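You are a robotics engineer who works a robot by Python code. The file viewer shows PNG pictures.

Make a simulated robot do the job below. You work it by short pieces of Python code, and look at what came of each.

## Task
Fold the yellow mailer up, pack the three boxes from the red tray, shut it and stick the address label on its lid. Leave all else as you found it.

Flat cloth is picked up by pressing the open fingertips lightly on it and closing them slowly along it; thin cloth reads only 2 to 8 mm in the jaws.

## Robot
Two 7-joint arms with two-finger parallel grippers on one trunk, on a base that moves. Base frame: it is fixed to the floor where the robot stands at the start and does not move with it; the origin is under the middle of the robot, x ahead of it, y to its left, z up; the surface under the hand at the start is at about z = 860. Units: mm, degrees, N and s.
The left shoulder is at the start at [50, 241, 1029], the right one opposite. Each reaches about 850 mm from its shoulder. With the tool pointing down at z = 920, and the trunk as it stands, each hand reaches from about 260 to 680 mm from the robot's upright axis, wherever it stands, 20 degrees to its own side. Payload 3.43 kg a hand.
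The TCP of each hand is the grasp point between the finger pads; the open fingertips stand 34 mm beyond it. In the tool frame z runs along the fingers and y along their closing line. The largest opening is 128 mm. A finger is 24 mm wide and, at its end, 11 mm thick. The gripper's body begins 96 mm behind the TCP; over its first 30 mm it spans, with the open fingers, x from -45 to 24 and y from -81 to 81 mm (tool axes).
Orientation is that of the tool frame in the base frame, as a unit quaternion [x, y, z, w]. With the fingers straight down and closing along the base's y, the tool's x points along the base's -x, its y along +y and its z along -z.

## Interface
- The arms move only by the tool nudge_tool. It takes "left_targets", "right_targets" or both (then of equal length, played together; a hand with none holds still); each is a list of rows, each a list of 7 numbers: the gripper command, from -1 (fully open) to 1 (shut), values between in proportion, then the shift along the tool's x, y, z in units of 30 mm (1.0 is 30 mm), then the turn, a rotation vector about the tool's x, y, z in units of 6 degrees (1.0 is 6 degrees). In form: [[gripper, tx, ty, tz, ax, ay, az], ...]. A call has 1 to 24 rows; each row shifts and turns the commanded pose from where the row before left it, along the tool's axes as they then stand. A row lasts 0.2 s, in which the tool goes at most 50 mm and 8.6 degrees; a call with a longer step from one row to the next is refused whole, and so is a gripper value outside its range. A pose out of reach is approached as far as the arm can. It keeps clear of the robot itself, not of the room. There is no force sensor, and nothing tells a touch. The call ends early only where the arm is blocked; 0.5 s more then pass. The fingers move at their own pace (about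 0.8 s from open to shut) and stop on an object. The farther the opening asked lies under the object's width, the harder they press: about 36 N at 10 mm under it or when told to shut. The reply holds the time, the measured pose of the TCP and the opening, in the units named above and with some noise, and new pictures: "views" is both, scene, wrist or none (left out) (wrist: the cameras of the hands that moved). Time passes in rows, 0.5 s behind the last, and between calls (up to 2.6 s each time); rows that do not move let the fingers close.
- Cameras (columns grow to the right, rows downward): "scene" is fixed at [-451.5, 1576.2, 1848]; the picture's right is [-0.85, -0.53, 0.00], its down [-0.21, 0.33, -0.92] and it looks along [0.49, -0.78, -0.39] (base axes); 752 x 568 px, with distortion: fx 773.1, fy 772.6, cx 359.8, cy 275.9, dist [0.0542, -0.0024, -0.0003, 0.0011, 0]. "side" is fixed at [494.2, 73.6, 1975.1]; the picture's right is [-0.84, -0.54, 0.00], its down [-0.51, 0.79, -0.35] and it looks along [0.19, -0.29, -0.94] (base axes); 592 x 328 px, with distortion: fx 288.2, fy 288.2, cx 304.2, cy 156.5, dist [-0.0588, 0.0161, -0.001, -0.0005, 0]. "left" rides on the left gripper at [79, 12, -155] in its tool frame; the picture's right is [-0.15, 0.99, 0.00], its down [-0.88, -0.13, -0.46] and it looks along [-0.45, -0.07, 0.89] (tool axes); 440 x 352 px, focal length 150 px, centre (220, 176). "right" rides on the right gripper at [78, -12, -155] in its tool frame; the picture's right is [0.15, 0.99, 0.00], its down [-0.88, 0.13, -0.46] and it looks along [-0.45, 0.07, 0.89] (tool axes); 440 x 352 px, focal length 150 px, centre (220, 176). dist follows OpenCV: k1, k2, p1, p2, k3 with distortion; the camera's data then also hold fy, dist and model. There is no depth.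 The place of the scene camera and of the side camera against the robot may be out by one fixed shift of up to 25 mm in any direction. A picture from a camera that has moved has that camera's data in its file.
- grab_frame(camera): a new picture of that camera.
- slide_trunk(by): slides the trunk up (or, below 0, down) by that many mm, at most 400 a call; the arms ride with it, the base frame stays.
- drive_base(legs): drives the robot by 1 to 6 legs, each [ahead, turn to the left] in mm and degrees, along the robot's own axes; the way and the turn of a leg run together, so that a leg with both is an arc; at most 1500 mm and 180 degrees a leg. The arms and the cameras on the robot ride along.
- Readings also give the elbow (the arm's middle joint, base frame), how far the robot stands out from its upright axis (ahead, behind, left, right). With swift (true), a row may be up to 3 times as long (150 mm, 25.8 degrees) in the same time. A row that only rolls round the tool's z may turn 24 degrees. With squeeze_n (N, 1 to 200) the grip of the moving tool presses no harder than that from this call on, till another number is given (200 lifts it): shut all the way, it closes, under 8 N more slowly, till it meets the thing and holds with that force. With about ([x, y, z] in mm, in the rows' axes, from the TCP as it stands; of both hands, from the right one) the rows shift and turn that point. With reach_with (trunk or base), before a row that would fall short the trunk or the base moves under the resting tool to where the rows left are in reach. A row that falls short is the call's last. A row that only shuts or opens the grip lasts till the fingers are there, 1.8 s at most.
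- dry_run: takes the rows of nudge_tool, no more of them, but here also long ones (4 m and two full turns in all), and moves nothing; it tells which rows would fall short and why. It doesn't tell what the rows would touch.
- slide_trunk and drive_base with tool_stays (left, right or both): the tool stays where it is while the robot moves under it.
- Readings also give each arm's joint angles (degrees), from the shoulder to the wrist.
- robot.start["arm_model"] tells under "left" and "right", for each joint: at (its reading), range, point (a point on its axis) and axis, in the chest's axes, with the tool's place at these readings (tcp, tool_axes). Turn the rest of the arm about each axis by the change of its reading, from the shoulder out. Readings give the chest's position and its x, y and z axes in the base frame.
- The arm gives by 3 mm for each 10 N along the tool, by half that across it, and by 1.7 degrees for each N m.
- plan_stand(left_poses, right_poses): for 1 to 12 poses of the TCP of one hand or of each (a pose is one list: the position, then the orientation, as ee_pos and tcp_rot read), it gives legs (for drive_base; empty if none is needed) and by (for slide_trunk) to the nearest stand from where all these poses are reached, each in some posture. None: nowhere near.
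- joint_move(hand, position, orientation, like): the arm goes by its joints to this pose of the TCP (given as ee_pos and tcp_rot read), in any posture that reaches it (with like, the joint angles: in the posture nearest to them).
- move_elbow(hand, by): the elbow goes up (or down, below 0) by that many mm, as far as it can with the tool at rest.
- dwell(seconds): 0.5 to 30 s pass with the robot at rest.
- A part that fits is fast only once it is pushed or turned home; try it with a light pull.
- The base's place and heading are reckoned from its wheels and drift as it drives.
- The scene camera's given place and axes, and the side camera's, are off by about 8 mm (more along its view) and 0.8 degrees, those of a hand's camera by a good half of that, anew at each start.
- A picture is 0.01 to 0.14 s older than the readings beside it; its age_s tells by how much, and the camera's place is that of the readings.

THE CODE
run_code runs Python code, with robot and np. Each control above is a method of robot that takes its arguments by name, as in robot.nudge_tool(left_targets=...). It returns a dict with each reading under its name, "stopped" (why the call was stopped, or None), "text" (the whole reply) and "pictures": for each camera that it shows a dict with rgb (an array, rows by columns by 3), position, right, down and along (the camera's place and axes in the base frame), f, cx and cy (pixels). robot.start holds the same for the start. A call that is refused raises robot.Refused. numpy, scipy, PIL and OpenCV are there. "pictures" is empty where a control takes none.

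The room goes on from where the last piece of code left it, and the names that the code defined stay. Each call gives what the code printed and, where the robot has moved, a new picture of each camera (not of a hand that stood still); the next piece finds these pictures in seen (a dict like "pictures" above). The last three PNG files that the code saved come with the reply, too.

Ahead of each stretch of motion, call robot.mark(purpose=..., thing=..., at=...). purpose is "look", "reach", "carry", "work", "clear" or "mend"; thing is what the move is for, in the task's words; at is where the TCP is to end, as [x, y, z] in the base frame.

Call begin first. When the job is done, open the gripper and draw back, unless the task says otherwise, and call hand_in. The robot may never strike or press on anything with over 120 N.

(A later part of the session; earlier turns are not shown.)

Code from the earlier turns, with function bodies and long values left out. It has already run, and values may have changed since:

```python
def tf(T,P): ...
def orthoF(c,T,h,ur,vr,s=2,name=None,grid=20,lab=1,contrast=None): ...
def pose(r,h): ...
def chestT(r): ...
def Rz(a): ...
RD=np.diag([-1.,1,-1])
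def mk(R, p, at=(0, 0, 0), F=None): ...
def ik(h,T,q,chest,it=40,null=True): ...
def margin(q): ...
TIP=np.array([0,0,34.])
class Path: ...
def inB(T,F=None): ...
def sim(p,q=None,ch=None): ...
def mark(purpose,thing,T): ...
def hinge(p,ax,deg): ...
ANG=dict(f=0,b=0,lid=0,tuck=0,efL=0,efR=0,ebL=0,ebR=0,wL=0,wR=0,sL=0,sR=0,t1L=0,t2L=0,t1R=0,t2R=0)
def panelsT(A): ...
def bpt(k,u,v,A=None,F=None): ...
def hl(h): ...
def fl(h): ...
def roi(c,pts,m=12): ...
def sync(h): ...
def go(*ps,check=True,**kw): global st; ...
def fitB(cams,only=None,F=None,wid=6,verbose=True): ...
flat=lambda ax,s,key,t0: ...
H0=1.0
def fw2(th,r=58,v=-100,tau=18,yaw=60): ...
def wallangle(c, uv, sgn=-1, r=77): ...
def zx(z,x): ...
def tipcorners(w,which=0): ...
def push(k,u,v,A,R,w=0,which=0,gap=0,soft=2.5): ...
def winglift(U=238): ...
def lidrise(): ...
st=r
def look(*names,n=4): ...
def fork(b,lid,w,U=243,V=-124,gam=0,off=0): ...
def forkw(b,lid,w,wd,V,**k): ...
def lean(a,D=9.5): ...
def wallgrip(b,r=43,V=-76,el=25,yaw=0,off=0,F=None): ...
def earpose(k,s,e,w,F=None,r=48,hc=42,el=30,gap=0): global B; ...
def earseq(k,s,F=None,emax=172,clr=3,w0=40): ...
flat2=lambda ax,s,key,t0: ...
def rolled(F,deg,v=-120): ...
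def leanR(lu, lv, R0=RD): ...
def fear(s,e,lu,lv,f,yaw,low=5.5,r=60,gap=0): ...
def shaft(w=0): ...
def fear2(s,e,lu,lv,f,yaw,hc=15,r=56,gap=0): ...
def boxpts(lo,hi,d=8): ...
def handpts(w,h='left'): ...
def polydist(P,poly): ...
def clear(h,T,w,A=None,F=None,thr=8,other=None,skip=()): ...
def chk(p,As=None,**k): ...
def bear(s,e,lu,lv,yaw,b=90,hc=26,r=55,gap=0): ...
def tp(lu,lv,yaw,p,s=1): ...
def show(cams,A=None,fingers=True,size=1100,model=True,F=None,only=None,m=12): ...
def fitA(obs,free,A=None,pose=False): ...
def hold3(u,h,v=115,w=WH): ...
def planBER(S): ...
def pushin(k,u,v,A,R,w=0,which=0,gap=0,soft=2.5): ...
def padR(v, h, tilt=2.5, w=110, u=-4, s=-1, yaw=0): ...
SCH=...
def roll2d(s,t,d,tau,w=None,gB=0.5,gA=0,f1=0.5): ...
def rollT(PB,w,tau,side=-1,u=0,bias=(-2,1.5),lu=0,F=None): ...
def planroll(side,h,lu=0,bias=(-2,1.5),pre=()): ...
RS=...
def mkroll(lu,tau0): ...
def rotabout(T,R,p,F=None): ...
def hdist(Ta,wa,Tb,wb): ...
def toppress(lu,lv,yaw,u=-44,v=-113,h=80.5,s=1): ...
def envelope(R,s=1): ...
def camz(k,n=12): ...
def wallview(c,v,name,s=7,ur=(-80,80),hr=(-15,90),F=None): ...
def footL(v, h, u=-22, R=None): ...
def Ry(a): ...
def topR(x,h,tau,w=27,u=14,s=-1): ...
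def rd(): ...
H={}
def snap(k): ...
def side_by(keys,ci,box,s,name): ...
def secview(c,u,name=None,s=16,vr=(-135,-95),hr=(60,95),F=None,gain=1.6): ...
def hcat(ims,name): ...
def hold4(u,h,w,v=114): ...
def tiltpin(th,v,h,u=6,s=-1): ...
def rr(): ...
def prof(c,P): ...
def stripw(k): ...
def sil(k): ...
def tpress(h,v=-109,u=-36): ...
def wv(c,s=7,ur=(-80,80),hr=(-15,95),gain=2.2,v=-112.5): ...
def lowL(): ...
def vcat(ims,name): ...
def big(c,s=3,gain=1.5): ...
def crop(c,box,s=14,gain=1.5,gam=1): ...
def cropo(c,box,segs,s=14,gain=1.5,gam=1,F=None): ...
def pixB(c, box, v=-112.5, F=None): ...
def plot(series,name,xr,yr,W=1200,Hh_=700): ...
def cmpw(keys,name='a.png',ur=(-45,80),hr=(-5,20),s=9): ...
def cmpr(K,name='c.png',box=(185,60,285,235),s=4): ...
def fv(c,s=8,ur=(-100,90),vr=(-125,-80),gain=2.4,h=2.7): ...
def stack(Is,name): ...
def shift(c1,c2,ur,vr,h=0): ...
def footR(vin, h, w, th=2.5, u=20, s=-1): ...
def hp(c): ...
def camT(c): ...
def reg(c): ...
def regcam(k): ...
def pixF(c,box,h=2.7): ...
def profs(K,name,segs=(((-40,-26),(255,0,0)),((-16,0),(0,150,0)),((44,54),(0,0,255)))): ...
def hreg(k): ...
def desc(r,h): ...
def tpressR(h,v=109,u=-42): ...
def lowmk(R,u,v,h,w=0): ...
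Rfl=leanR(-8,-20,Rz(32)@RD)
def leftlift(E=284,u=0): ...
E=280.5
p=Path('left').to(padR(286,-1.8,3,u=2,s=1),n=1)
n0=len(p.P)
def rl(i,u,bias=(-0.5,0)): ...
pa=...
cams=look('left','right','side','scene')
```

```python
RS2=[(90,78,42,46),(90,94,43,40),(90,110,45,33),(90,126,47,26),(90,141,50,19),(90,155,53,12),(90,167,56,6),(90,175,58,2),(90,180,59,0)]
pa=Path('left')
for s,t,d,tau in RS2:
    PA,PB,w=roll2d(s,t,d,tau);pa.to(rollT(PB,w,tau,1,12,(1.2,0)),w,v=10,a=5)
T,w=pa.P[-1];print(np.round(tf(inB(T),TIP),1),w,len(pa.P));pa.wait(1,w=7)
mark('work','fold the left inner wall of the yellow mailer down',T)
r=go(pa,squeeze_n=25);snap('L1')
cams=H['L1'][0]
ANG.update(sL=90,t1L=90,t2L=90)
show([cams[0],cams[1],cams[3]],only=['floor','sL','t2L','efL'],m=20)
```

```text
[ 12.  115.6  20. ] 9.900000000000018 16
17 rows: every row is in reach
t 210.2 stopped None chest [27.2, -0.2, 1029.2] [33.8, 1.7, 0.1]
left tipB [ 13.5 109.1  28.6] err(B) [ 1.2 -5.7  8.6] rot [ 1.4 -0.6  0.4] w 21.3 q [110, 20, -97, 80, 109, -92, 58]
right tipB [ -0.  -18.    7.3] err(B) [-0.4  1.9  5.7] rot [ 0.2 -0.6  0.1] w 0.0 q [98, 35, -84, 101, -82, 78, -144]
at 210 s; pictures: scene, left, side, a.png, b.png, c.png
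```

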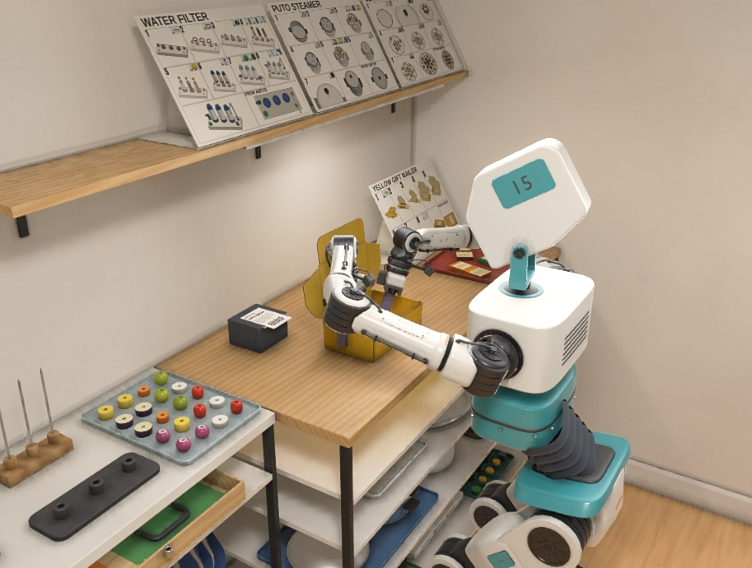

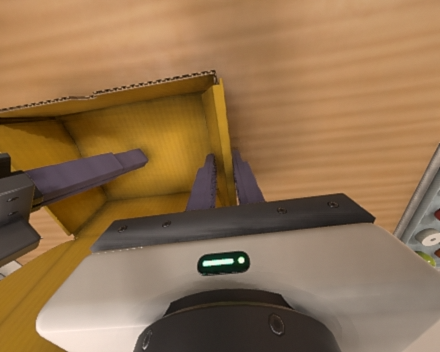

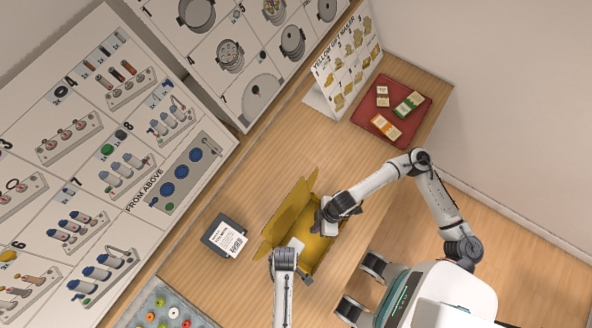

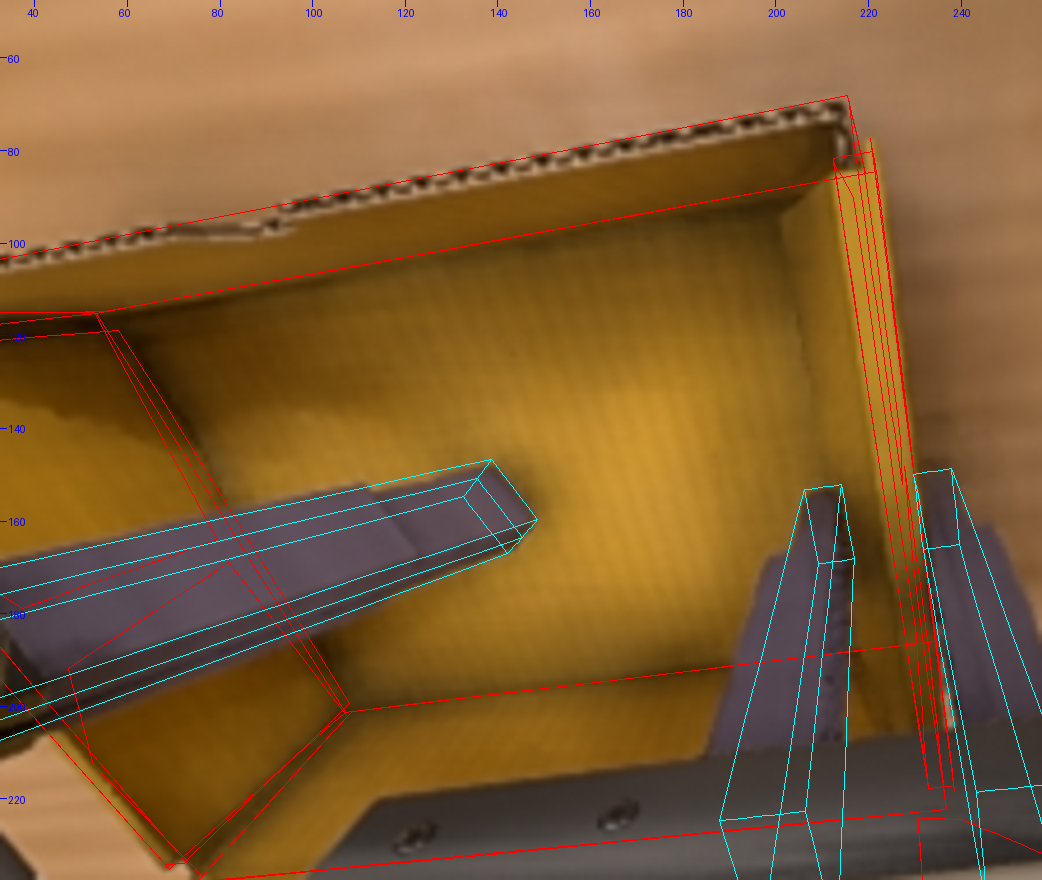

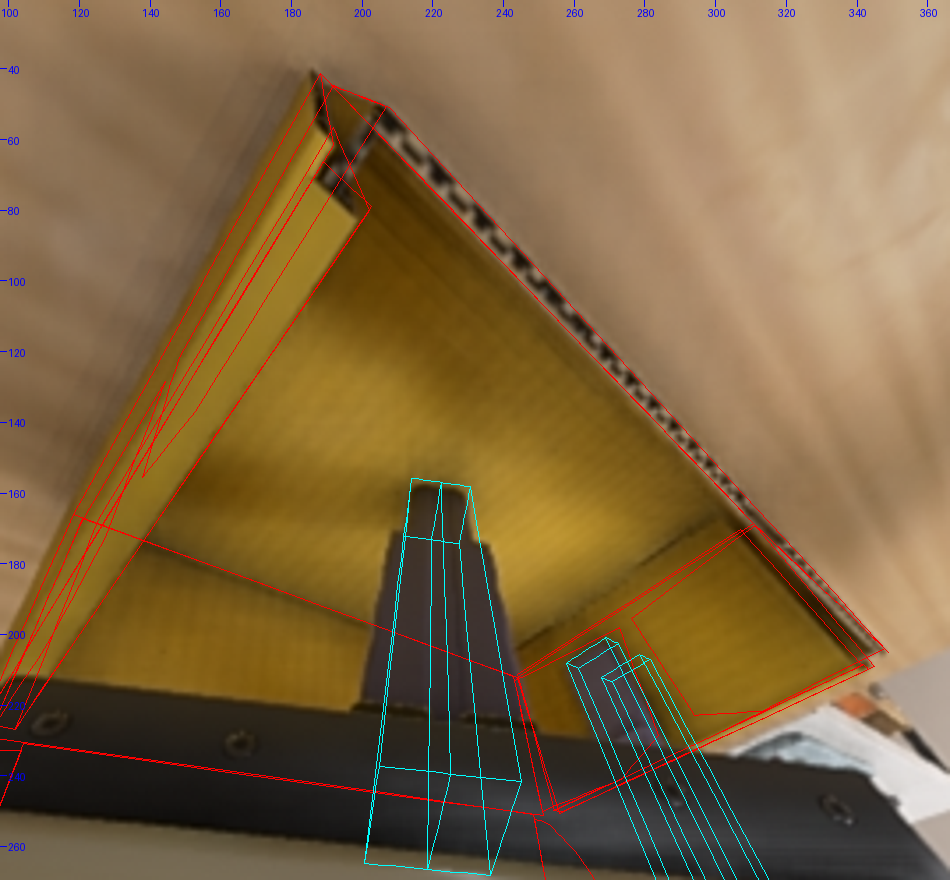

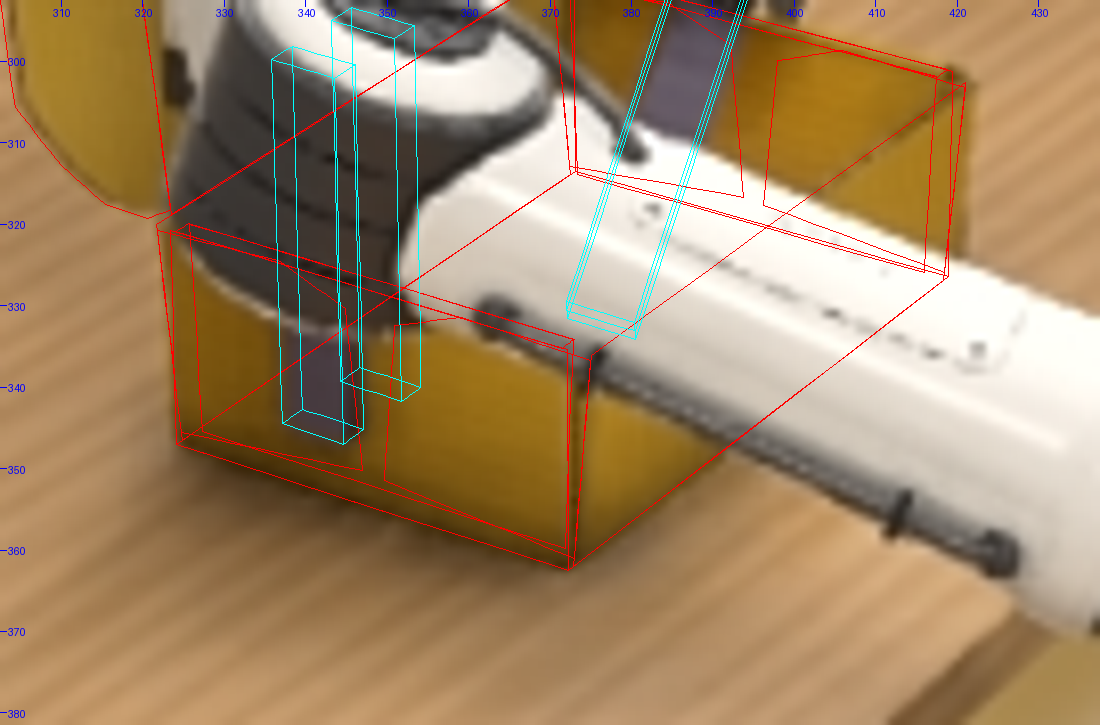

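```python
T=mk(RD,(12,115,30),TIP)
mark('work','inner wall of the yellow mailer: seat its tabs',T)
pa=Path('left').to(T,n=3,w=4).wait(2,w=0)
r=go(pa,check=False,squeeze_n=28);snap('L2')
cams=H['L2'][0]
show([cams[0],cams[1]],only=['floor','sL','t2L','efL'],m=20,model=False,fingers=False)
def wvL(c,s=7,ur=(-85,85),hr=(-15,95),gain=2.2): return wv(c,s,ur,hr,gain,v=112.5)
wvL(cams[1]).save('c.png')
```

```text
t 211.9 stopped None chest [27.6, 0.7, 1028.0] [33.8, 1.8, 0.1]
left tipB [ 14.  115.5  30.4] err(B) [2.  0.3 0.4] rot [-0.3  0.   0.1] w 8.5 q [111, 20, -97, 78, 109, -94, 57]
right tipB [ -0.9 -17.1   6.9] err(B) [-1.1  2.9  5.3] rot [ 0.1 -0.3 -0.4] w 0.0 q [98, 35, -83, 101, -82, 78, -145]
at 212 s; pictures: scene, left, side, a.png, b.png, c.png
```

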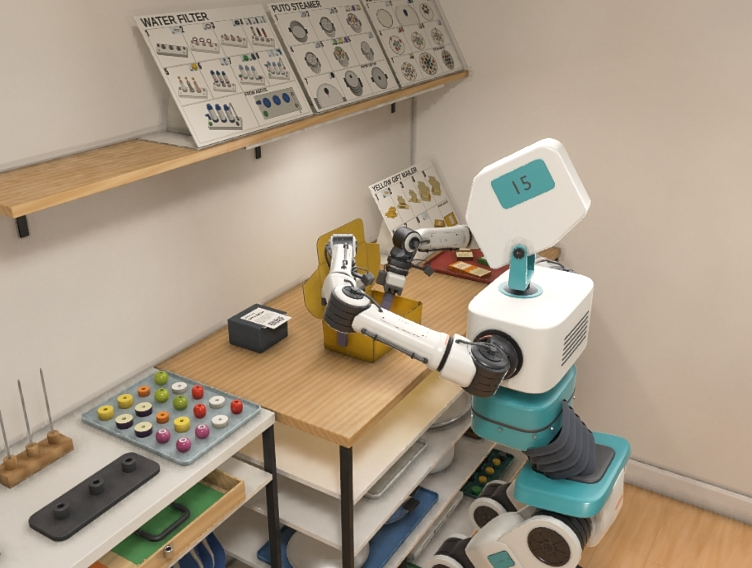

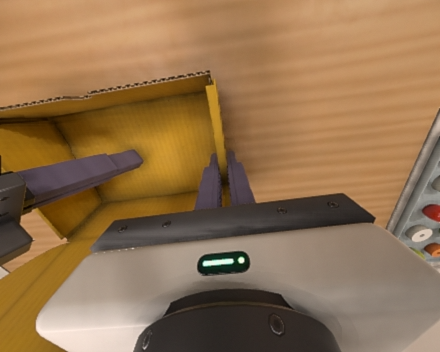

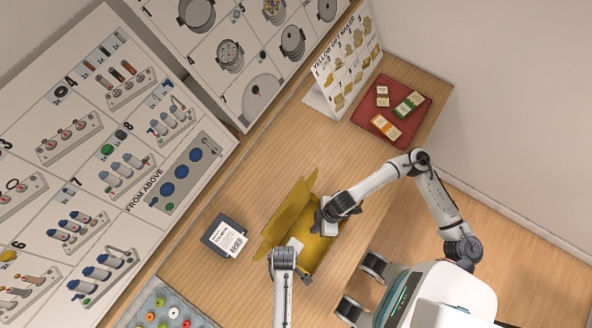

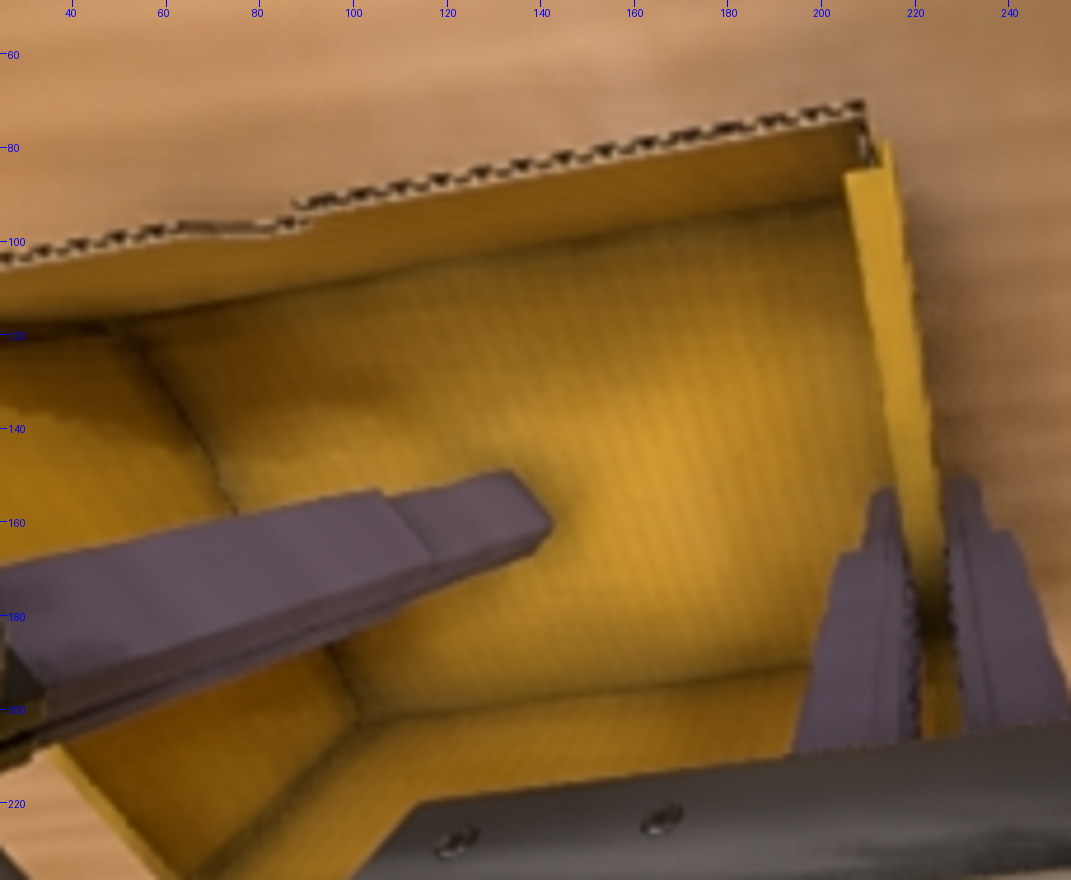

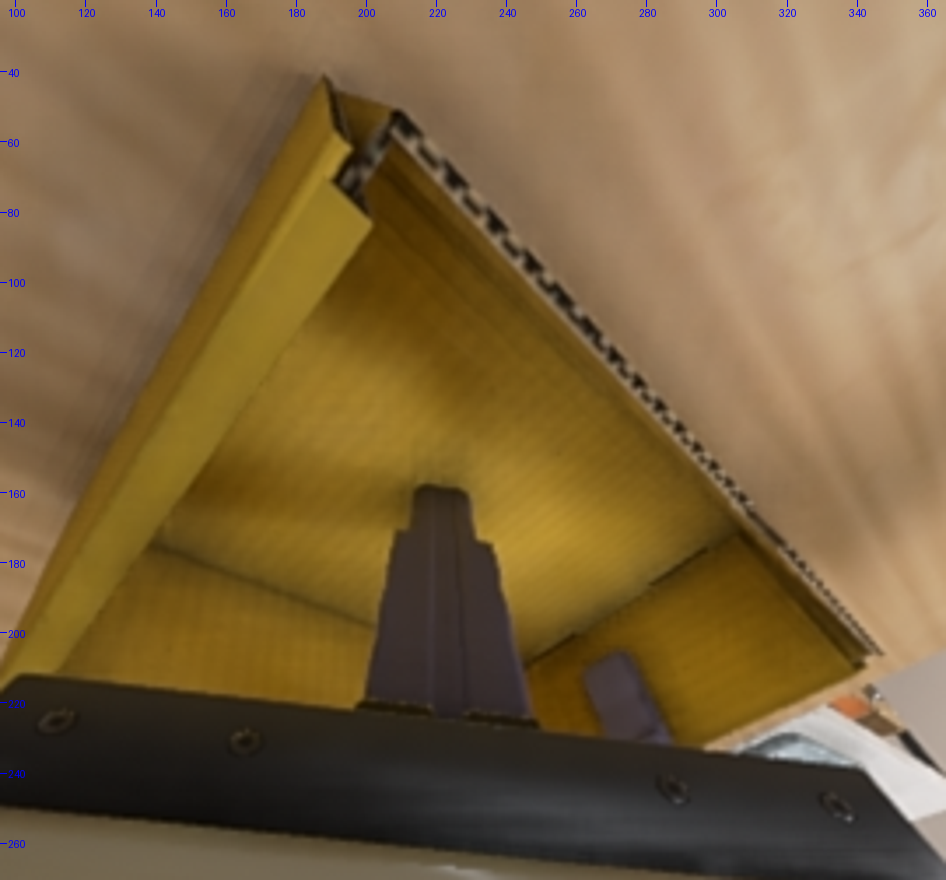

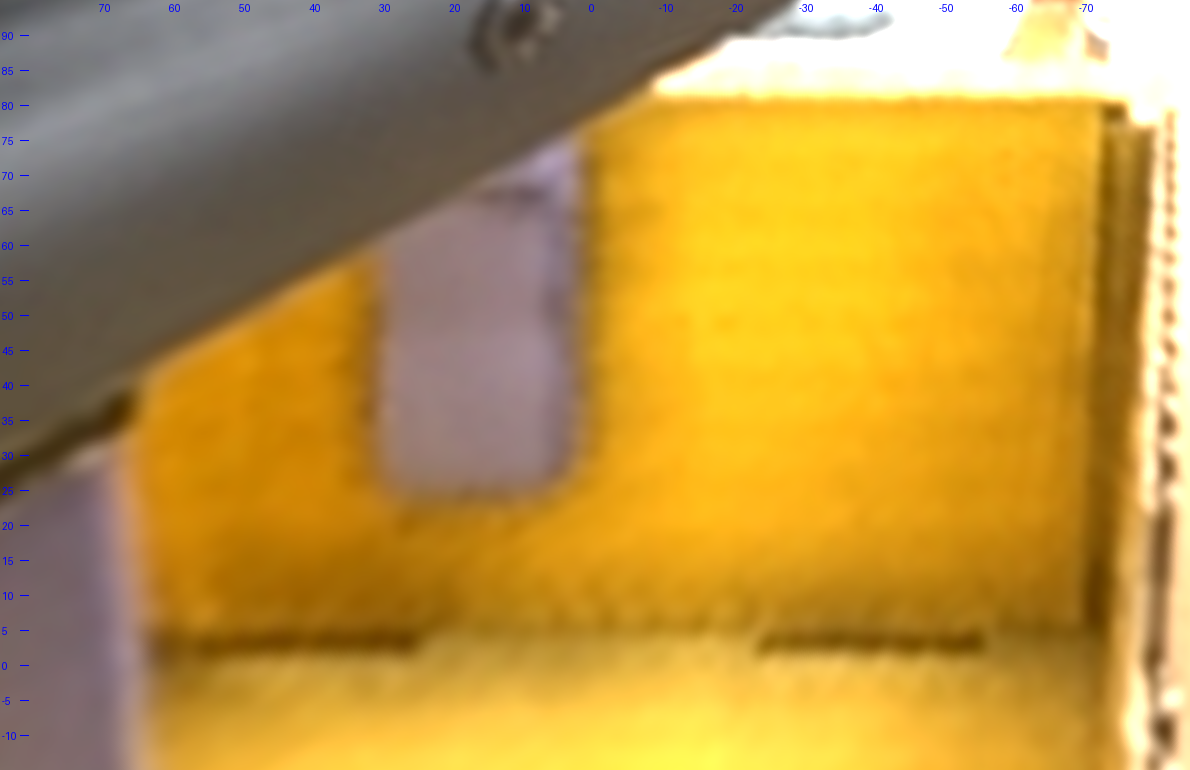

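```python
pr=Path('right').to(lowmk(Rfl,0,-20,2.7-12),n=2)
fL=lambda v,h,w=17:footR(v,h,w,2.5,12,1)
pl=Path('left').to(fL(114,28),n=2,w=17).to(fL(115.5,16),n=5).to(fL(113.5,14),n=2).to(fL(115.5,11),n=2)
r=go(pl,pr,check=False,squeeze_n=200);snap('L3')
T=inB(pose(st,'left'));print(tf(T,[0,-8.5,34]))
stack([wvL(H[k][0][1],8,(-85,70),(-6,16)) for k in ['L2','L3']]+[wvL(H[k][0][1],8,(-85,70),(72,88)) for k in ['L2','L3']],'a.png')
side_by(['L2','L3'],0,(170,55,270,215),5,'b.png')
```

```text
t 214.3 stopped None chest [26.7, -0.4, 1029.2] [33.8, 1.8, 0.1]
left tipB [ 11.6 119.2  16.6] err(B) [-0.6 -4.7  5.3] rot [ 0.3 -0.3  0.1] w 17.6 q [110, 20, -98, 80, 107, -94, 58]
right tipB [ -1.  -17.    6.9] err(B) [-1.2  2.7 10.2] rot [-0.3 -0.7 -0.3] w 0.0 q [97, 35, -83, 101, -82, 78, -145]
[ 11.54 110.66  16.32]
at 214 s; pictures: scene, left, side, a.png, b.png
```

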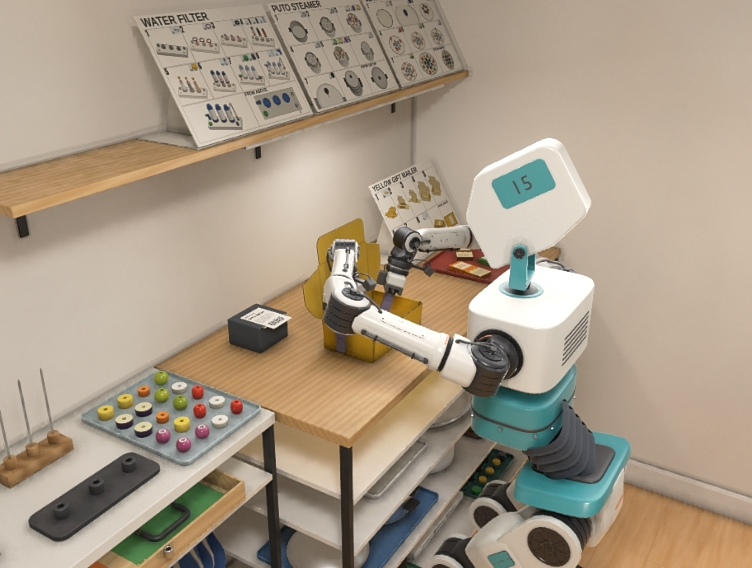

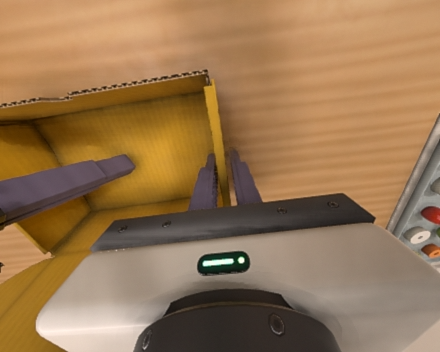

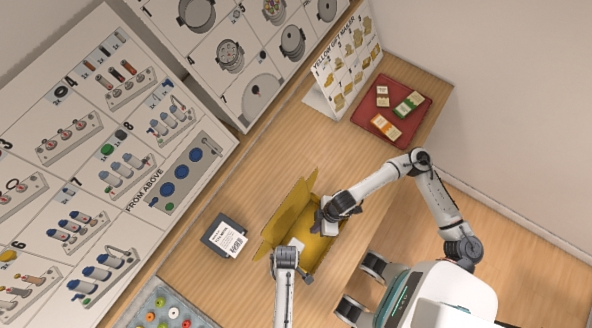

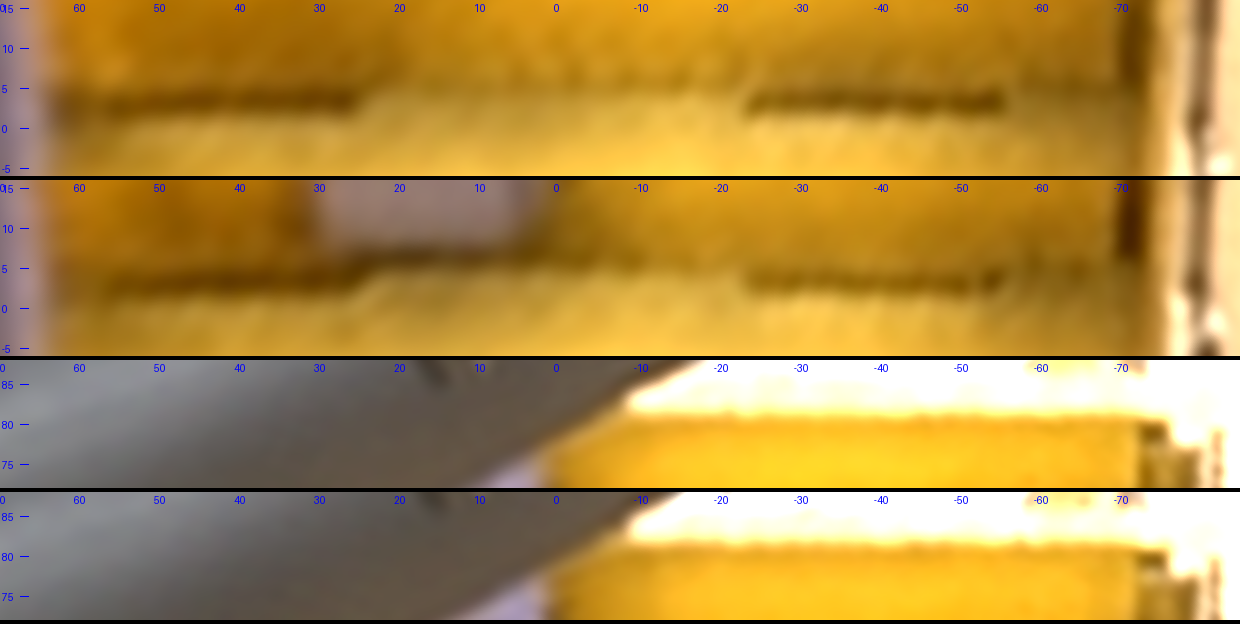

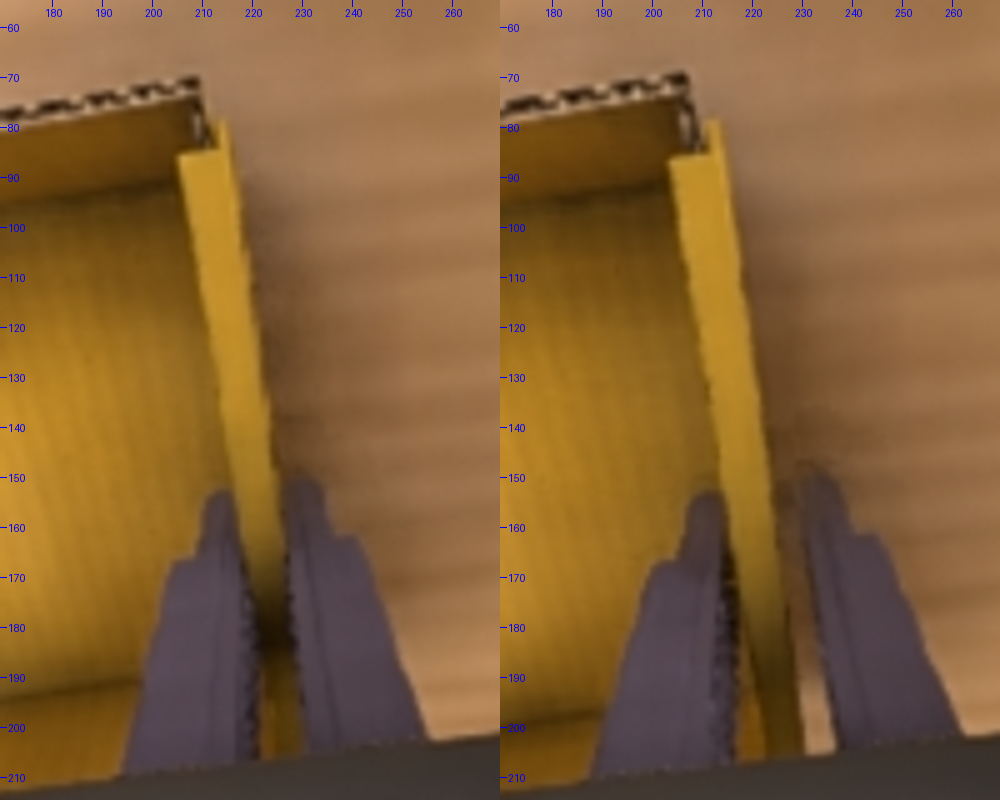

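```python
T=mk(RD,(12,115.5,26),TIP)
mark('clear','left wall of the yellow mailer',T)
pr=Path('right').to(lowmk(Rfl,0,-20,2.7-3),n=3)
pl=Path('left').to(fL(109,16),n=2,w=19).to(T,n=2,w=28)
r=go(pl,pr,check=False);snap('L4')
stack([wvL(H[k][0][1],8,(-85,70),(-12,16)) for k in ['L3','L4']]+[wvL(H[k][0][1],8,(-85,70),(72,88)) for k in ['L3','L4']],'a.png')
side_by(['L3','L4'],0,(170,55,270,215),5,'b.png')
```

```text
t 215.4 stopped None chest [28.0, -0.5, 1027.7] [33.8, 1.8, 0.1]
left tipB [ 14.2 115.6  27.1] err(B) [2.3 0.  1.1] rot [-0.2  0.2  0.1] w 28.1 q [111, 20, -98, 79, 110, -94, 57]
right tipB [ -0.9 -17.1   7. ] err(B) [-1.   3.   1.5] rot [ 0.2 -0.1 -0.2] w 0.0 q [98, 35, -83, 101, -81, 78, -145]
at 215 s; pictures: scene, left, side, a.png, b.png
```

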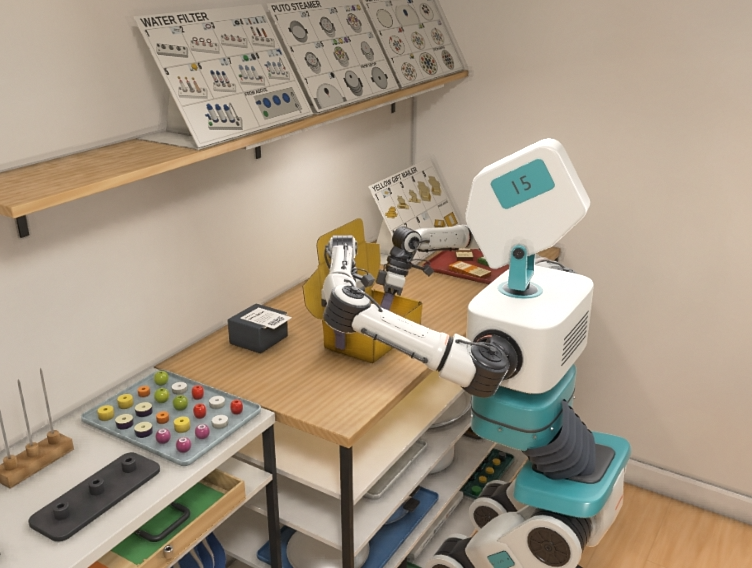

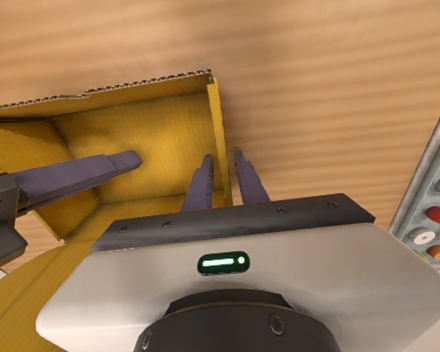

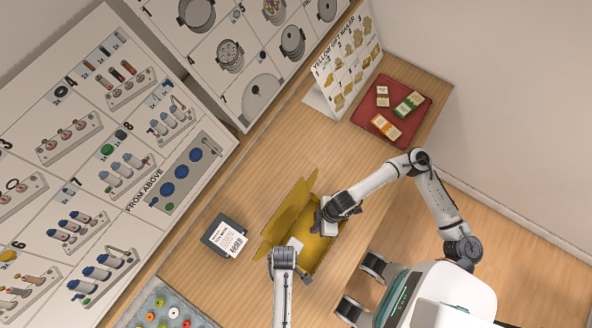

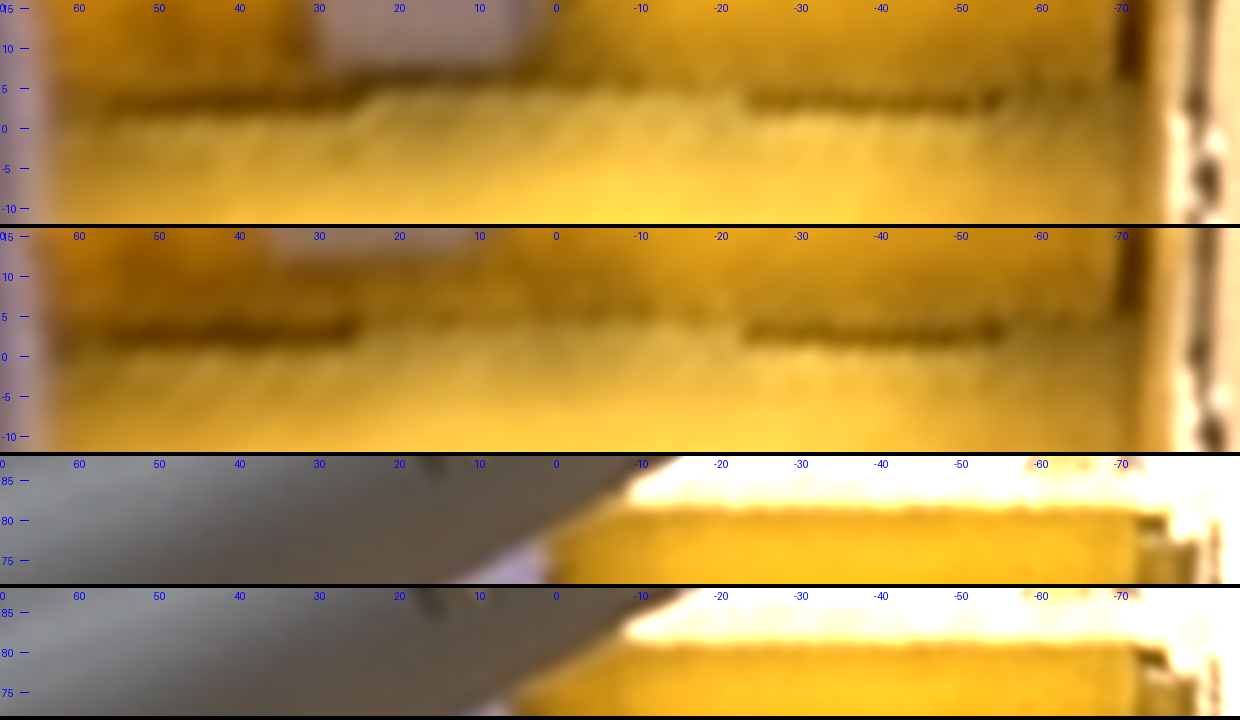

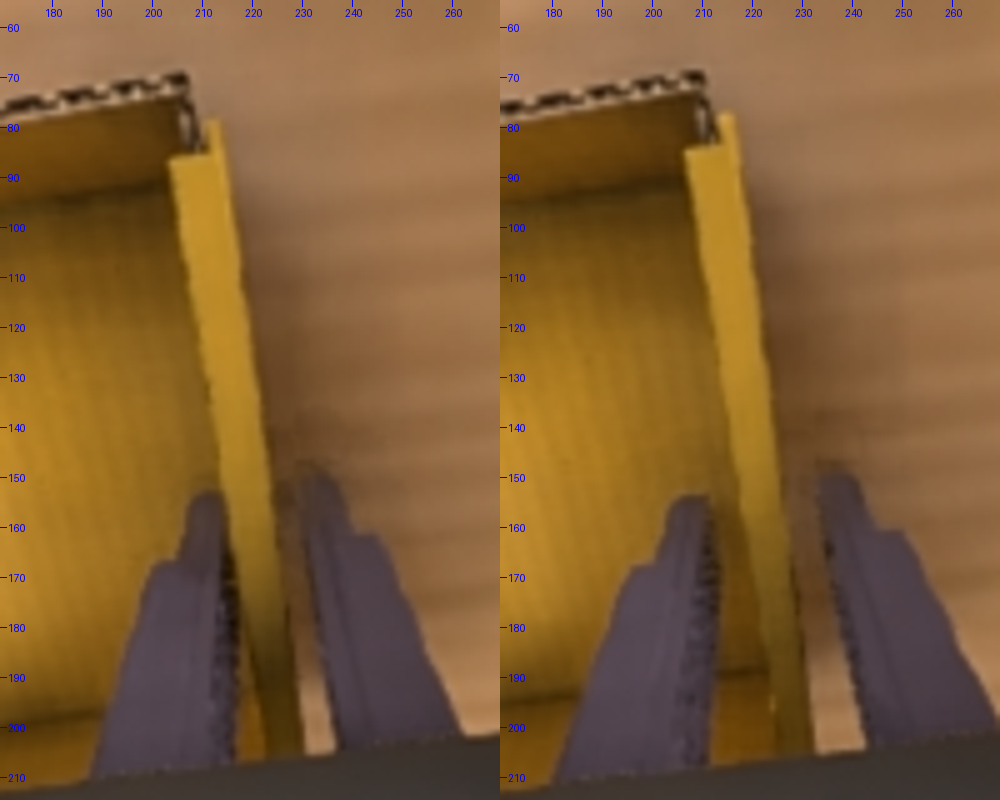

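```python
cs,cc=look('side','scene',n=16)
I4=np.eye(4)
orthoF(cs,I4,877,(340,660),(-840,-490),3,'a.png',grid=20)
orthoF(cc,I4,877,(340,660),(-840,-490),3,'b.png',grid=20)
crop(cc,(360,150,450,240),10,1.0).save('c.png')
print(st['text'])
```

```text
clock: 215.4
left_ee_pos: [530.4, 83.8, 920.8]
left_tcp_rot: [0.009, 1.0, 0.002, -0.002]
left_gripper_width: 28.1
left_joint angles: [111.0, 19.6, -98.0, 78.6, 109.6, -93.7, 57.2]
left_elbow: [359.3, 327.3, 1132.7]
right_ee_pos: [508.4, -59.9, 898.4]
right_tcp_rot: [-0.265, 0.946, 0.145, 0.114]
right_gripper_width: 0.0
right_joint angles: [97.5, 35.1, -83.3, 100.7, -81.4, 78.3, -144.8]
right_elbow: [338.8, -404.2, 1067.1]
left joints allow a turn about the tool's z of: [230.0, -120.0]
right joints allow a turn about the tool's z of: [320.0, -20.0]
trunk travel left (down, up): [-200.0, 201.0]
robot x, y, heading: [33.8, 1.8, 0.1]
stands out: [550.0, 280.0, 392.0, 465.0]
chest position: [28.0, -0.5, 1027.7]
chest axes: [[1.0, 0.0001, 0.0007], [-0.0001, 1.0, -0.0001], [-0.0007, 0.0001, 1.0]]
at 215 s; pictures: a.png, b.png, c.png
```

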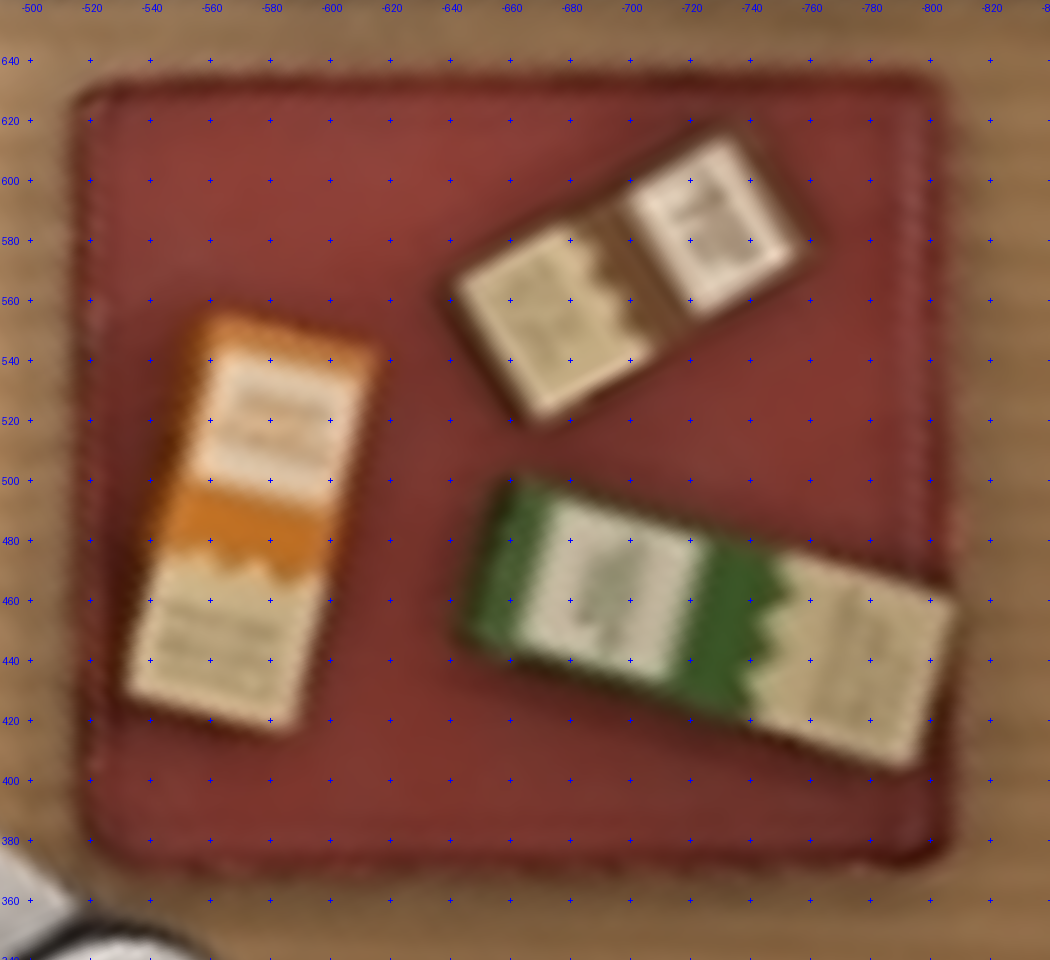

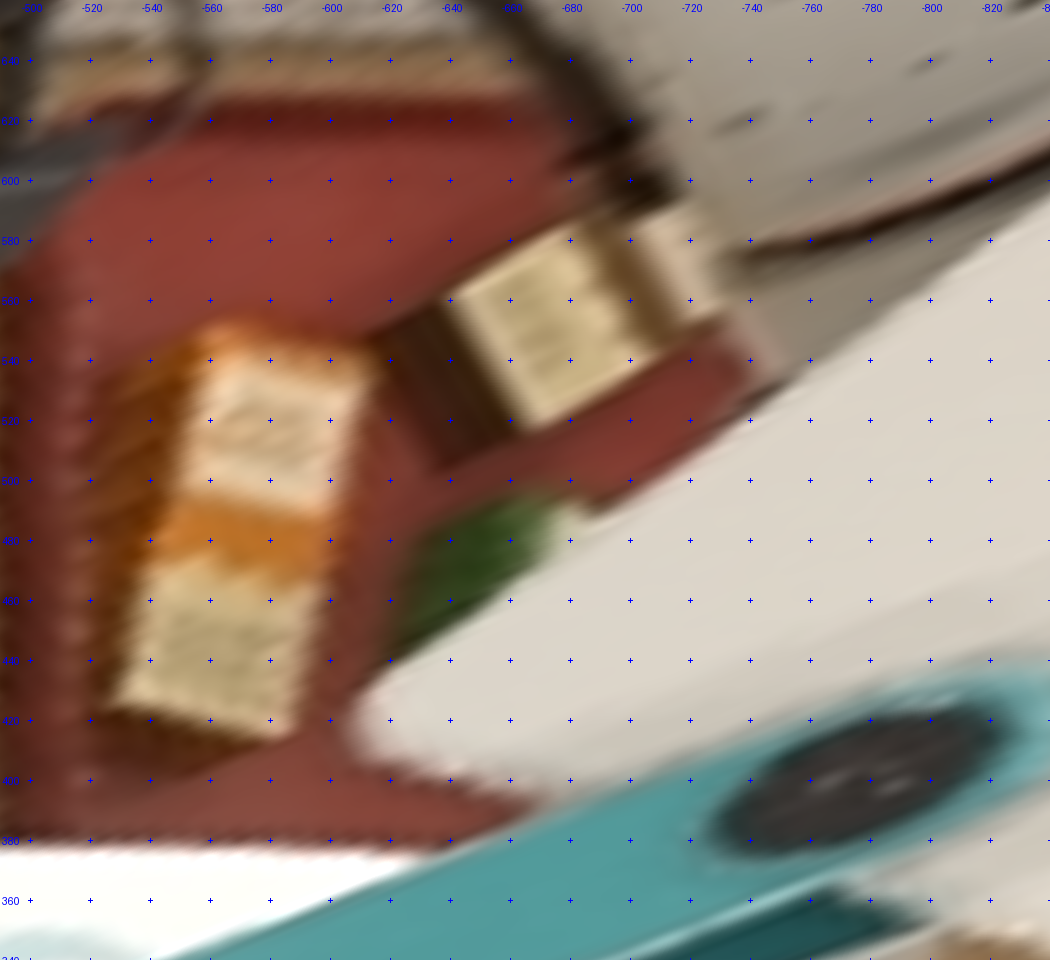

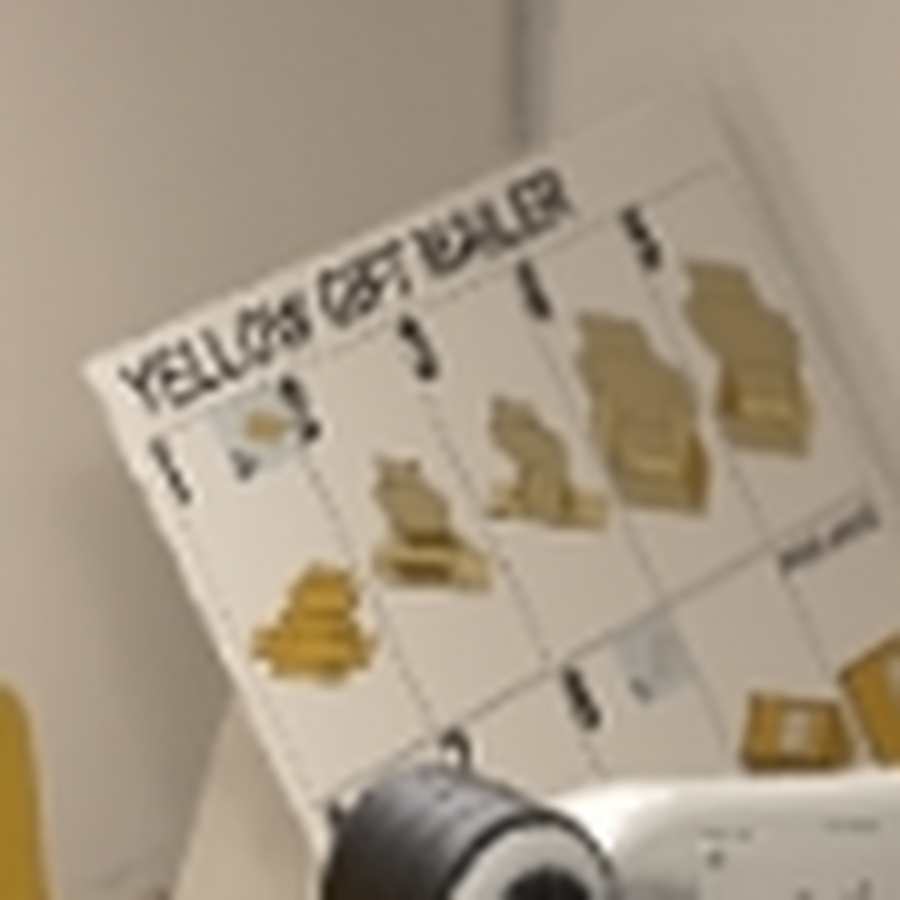

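```python
IT={'green':dict(c=np.array([452,-729.]),psi=-106.,lam=12,L=147,W=56),'orange':dict(c=np.array([486,-574.]),psi=-11.5,lam=0,L=131,W=56),'brown':dict(c=np.array([570,-702.]),psi=-60.,lam=24,L=112,W=55)}
def gR(psi,lam): return Rz(psi)@leanR(-lam,0,RD)
def grasp(k,z,off=0,dl=0):
    it=IT[k];R=gR(it['psi'],it['lam']+dl);ax=Rz(it['psi'])@[-1,0,0]
    return mk(R,np.r_[it['c'],z]+ax*off,TIP,I4)
def chestUp(d):
    C=chestT(st).copy();C[2,3]+=d;return C
def reach(h,Ts,d,q=None):
    q=np.array(st[h+'_joint angles'] if q is None else q,float);out=[]
    for T in Ts:
        q,e=ik(h,T,q,chestUp(d),40);out.append((round(margin(q)),round(e),np.round(q).astype(int).tolist()))
    return out,q
for d in (60,120,180):
    print('trunk',d)
    for k in IT:
        o,q=reach('right',[mk(RD,(0,-200,150),TIP),grasp(k,950),grasp(k,867)],d);print(k,o[1:])
```

```text
trunk 60
green [(16, 0, [115, 62, -108, 33, -99, 99, -107]), (24, 0, [103, 68, -102, 42, -99, 91, -101])]
orange [(0, 10, [118, 68, -106, 62, -86, 104, -172]), (0, 3, [104, 72, -101, 68, -87, 95, -172])]
brown [(33, 0, [111, 61, -104, 45, -102, 82, -137]), (40, 0, [98, 64, -99, 50, -104, 74, -132])]
trunk 120
green [(22, 0, [107, 67, -105, 40, -98, 93, -102]), (31, 0, [92, 69, -99, 43, -96, 84, -99])]
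orange [(0, 5, [108, 71, -102, 67, -87, 97, -172]), (0, 3, [94, 73, -97, 69, -88, 87, -172])]
brown [(39, 0, [103, 64, -102, 49, -103, 76, -133]), (42, 0, [90, 64, -98, 50, -103, 68, -130])]
trunk 180
green [(29, 0, [97, 69, -101, 43, -97, 86, -100]), (38, 0, [82, 67, -96, 40, -94, 77, -99])]
orange [(0, 3, [97, 73, -98, 69, -88, 90, -172]), (0, 4, [83, 72, -94, 67, -88, 79, -172])]
brown [(41, 0, [94, 64, -100, 50, -103, 70, -131]), (43, 0, [81, 62, -96, 46, -102, 60, -129])]
at 215 s; pictures: none, as the robot has not moved
```

```python
IT['orange']['psi']=-191.5
for k,ls in (('green',(0,4,8)),('brown',(14,17,20)),('orange',(0,))):
    for l in ls:
        IT[k]['lam']=l
        o,q=reach('right',[mk(RD,(0,-200,150),TIP),mk(Rz(-60)@RD,(0,-300,150),TIP),mk(Rz(-100)@RD,(0,-400,150),TIP),grasp(k,950),grasp(k,867)],120);print(k,l,o[3:])
def wingT(side,A,d=36,s=101,flip=False,F=None,dz=0):
    # pinch on a wing from the tuck's side: tips at s along the lid, finger centre at depth d
    A={**ANG,**A};P=panelsT(A)['wL' if side>0 else 'wR']
    z=np.array([-1.,0,0]);x=np.array([0,side*1.,0])*(-1 if flip else 1);y=np.cross(z,x)
    R=P[:3,:3]@np.c_[x,y,z]
    return mk(R,tf(P,[153.3+s,side*(108.8+d),H0+dz]),TIP,F)
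def WA(w,lid): return {'wL':w,'wR':w,'lid':lid}
seq=[WA(0,-1),WA(30,-1),WA(60,-1),WA(92,-1),WA(92,20),WA(92,40),WA(92,61)]
for d in (120,190):
  for h,side,flip in (('left',1,False),('right',-1,True),('right',-1,False)):
    pre=[mk(Rz(-45 if (flip or side>0) else 45)@RD,(40,side*130,170),TIP)]
    o,q=reach(h,pre+[wingT(side,A,flip=flip) for A in seq],d);print(d,h,flip)
    for x in o[1:]: print('   ',x)
print(inB(wingT(1,seq[0])),inB(wingT(-1,seq[0],flip=True)))
```

```text
green 0 [(3, 8, [102, 54, -112, 5, -77, 96, -124]), (0, 40, [88, 52, -102, 2, -76, 89, -128])]
green 4 [(18, 0, [104, 61, -104, 20, -90, 95, -115]), (24, 0, [91, 64, -97, 26, -88, 86, -112])]
green 8 [(21, 0, [106, 65, -104, 33, -94, 94, -108]), (30, 0, [92, 67, -98, 36, -92, 85, -105])]
brown 14 [(12, 6, [100, 48, -103, 14, -88, 82, -154]), (4, 0, [88, 44, -95, 6, -89, 75, -157])]
brown 17 [(26, 0, [101, 54, -102, 28, -94, 80, -146]), (28, 0, [89, 56, -96, 31, -95, 72, -144])]
brown 20 [(32, 0, [102, 59, -102, 39, -98, 78, -140]), (35, 0, [90, 60, -97, 40, -98, 70, -137])]
orange 0 [(19, 0, [111, 71, -106, 67, -86, 96, 7]), (29, 0, [96, 73, -100, 69, -87, 86, 7])]
120 left False
    (8, 0, [108, 1, -100, 28, 110, -107, -63])
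    (10, 0, [111, 6, -103, 40, 115, -105, -27])
    (12, 0, [112, 7, -103, 46, 117, -103, 7])
    (12, 0, [112, 5, -103, 45, 117, -103, 41])
    (31, 0, [118, 23, -101, 92, 102, -84, 69])
    (23, 0, [117, 29, -102, 121, 76, -79, 95])
    (6, 0, [107, 24, -111, 138, 40, -94, 121])
120 right True
    (12, 0, [113, 13, -110, 40, -61, 103, -63])
    (14, 0, [115, 16, -111, 50, -59, 101, -28])
    (15, 0, [117, 17, -112, 55, -58, 100, 6])
    (16, 0, [117, 15, -112, 55, -57, 99, 40])
    (33, 0, [122, 33, -106, 98, -77, 82, 66])
    (17, 0, [119, 41, -104, 127, -104, 79, 91])
    (0, 10, [109, 37, -115, 144, -145, 91, 118])
120 right False
    (0, 238, [103, 14, -83, 41, -86, 112, -172])
    (0, 112, [103, 17, -82, 50, -84, 113, -172])
    (1, 0, [110, 18, -96, 55, -70, 106, -171])
    (13, 0, [114, 16, -105, 55, -62, 102, -139])
    (31, 0, [119, 33, -103, 98, -78, 84, -114])
    (17, 0, [118, 41, -104, 127, -105, 80, -89])
    (0, 10, [111, 36, -117, 144, -144, 90, -61])
190 left False
    (15, 0, [102, 6, -99, 40, 107, -100, -58])
    (17, 0, [104, 10, -101, 49, 110, -98, -22])
    (18, 0, [105, 11, -101, 54, 111, -97, 11])
    (18, 0, [105, 8, -101, 53, 112, -97, 45])
    (35, 0, [109, 24, -101, 97, 93, -80, 73])
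    (21, 0, [106, 28, -104, 123, 63, -80, 100])
    (9, 0, [89, 25, -112, 135, 22, -98, 117])
190 right True
    (18, 0, [106, 17, -106, 49, -68, 97, -58])
    (20, 0, [108, 20, -108, 57, -66, 95, -24])
    (21, 0, [109, 20, -108, 62, -65, 94, 9])
    (21, 0, [109, 18, -108, 62, -64, 94, 43])
    (36, 0, [112, 35, -105, 103, -86, 79, 70])
    (15, 0, [107, 41, -106, 129, -118, 78, 96])
    (3, 0, [97, 34, -123, 141, -160, 92, 122])
190 right False
    (0, 225, [96, 18, -84, 49, -87, 106, -172])
    (0, 103, [96, 21, -83, 57, -86, 106, -172])
    (4, 0, [102, 22, -95, 62, -75, 100, -168])
    (19, 0, [106, 19, -102, 62, -69, 96, -135])
    (34, 0, [110, 35, -102, 103, -88, 81, -110])
    (15, 0, [106, 41, -106, 129, -119, 79, -84])
    (3, 0, [100, 32, -126, 141, -159, 91, -55])
[[  0.     0.99  -0.12  99.52]
 [  1.    -0.     0.   144.8 ]
 [  0.    -0.12  -0.99 211.99]
 [  0.     0.     0.     1.  ]] [[   0.      0.99   -0.12   99.52]
 [   1.     -0.      0.   -144.8 ]
 [   0.     -0.12   -0.99  211.99]
 [   0.      0.      0.      1.  ]]
at 215 s; pictures: none, as the robot has not moved
```

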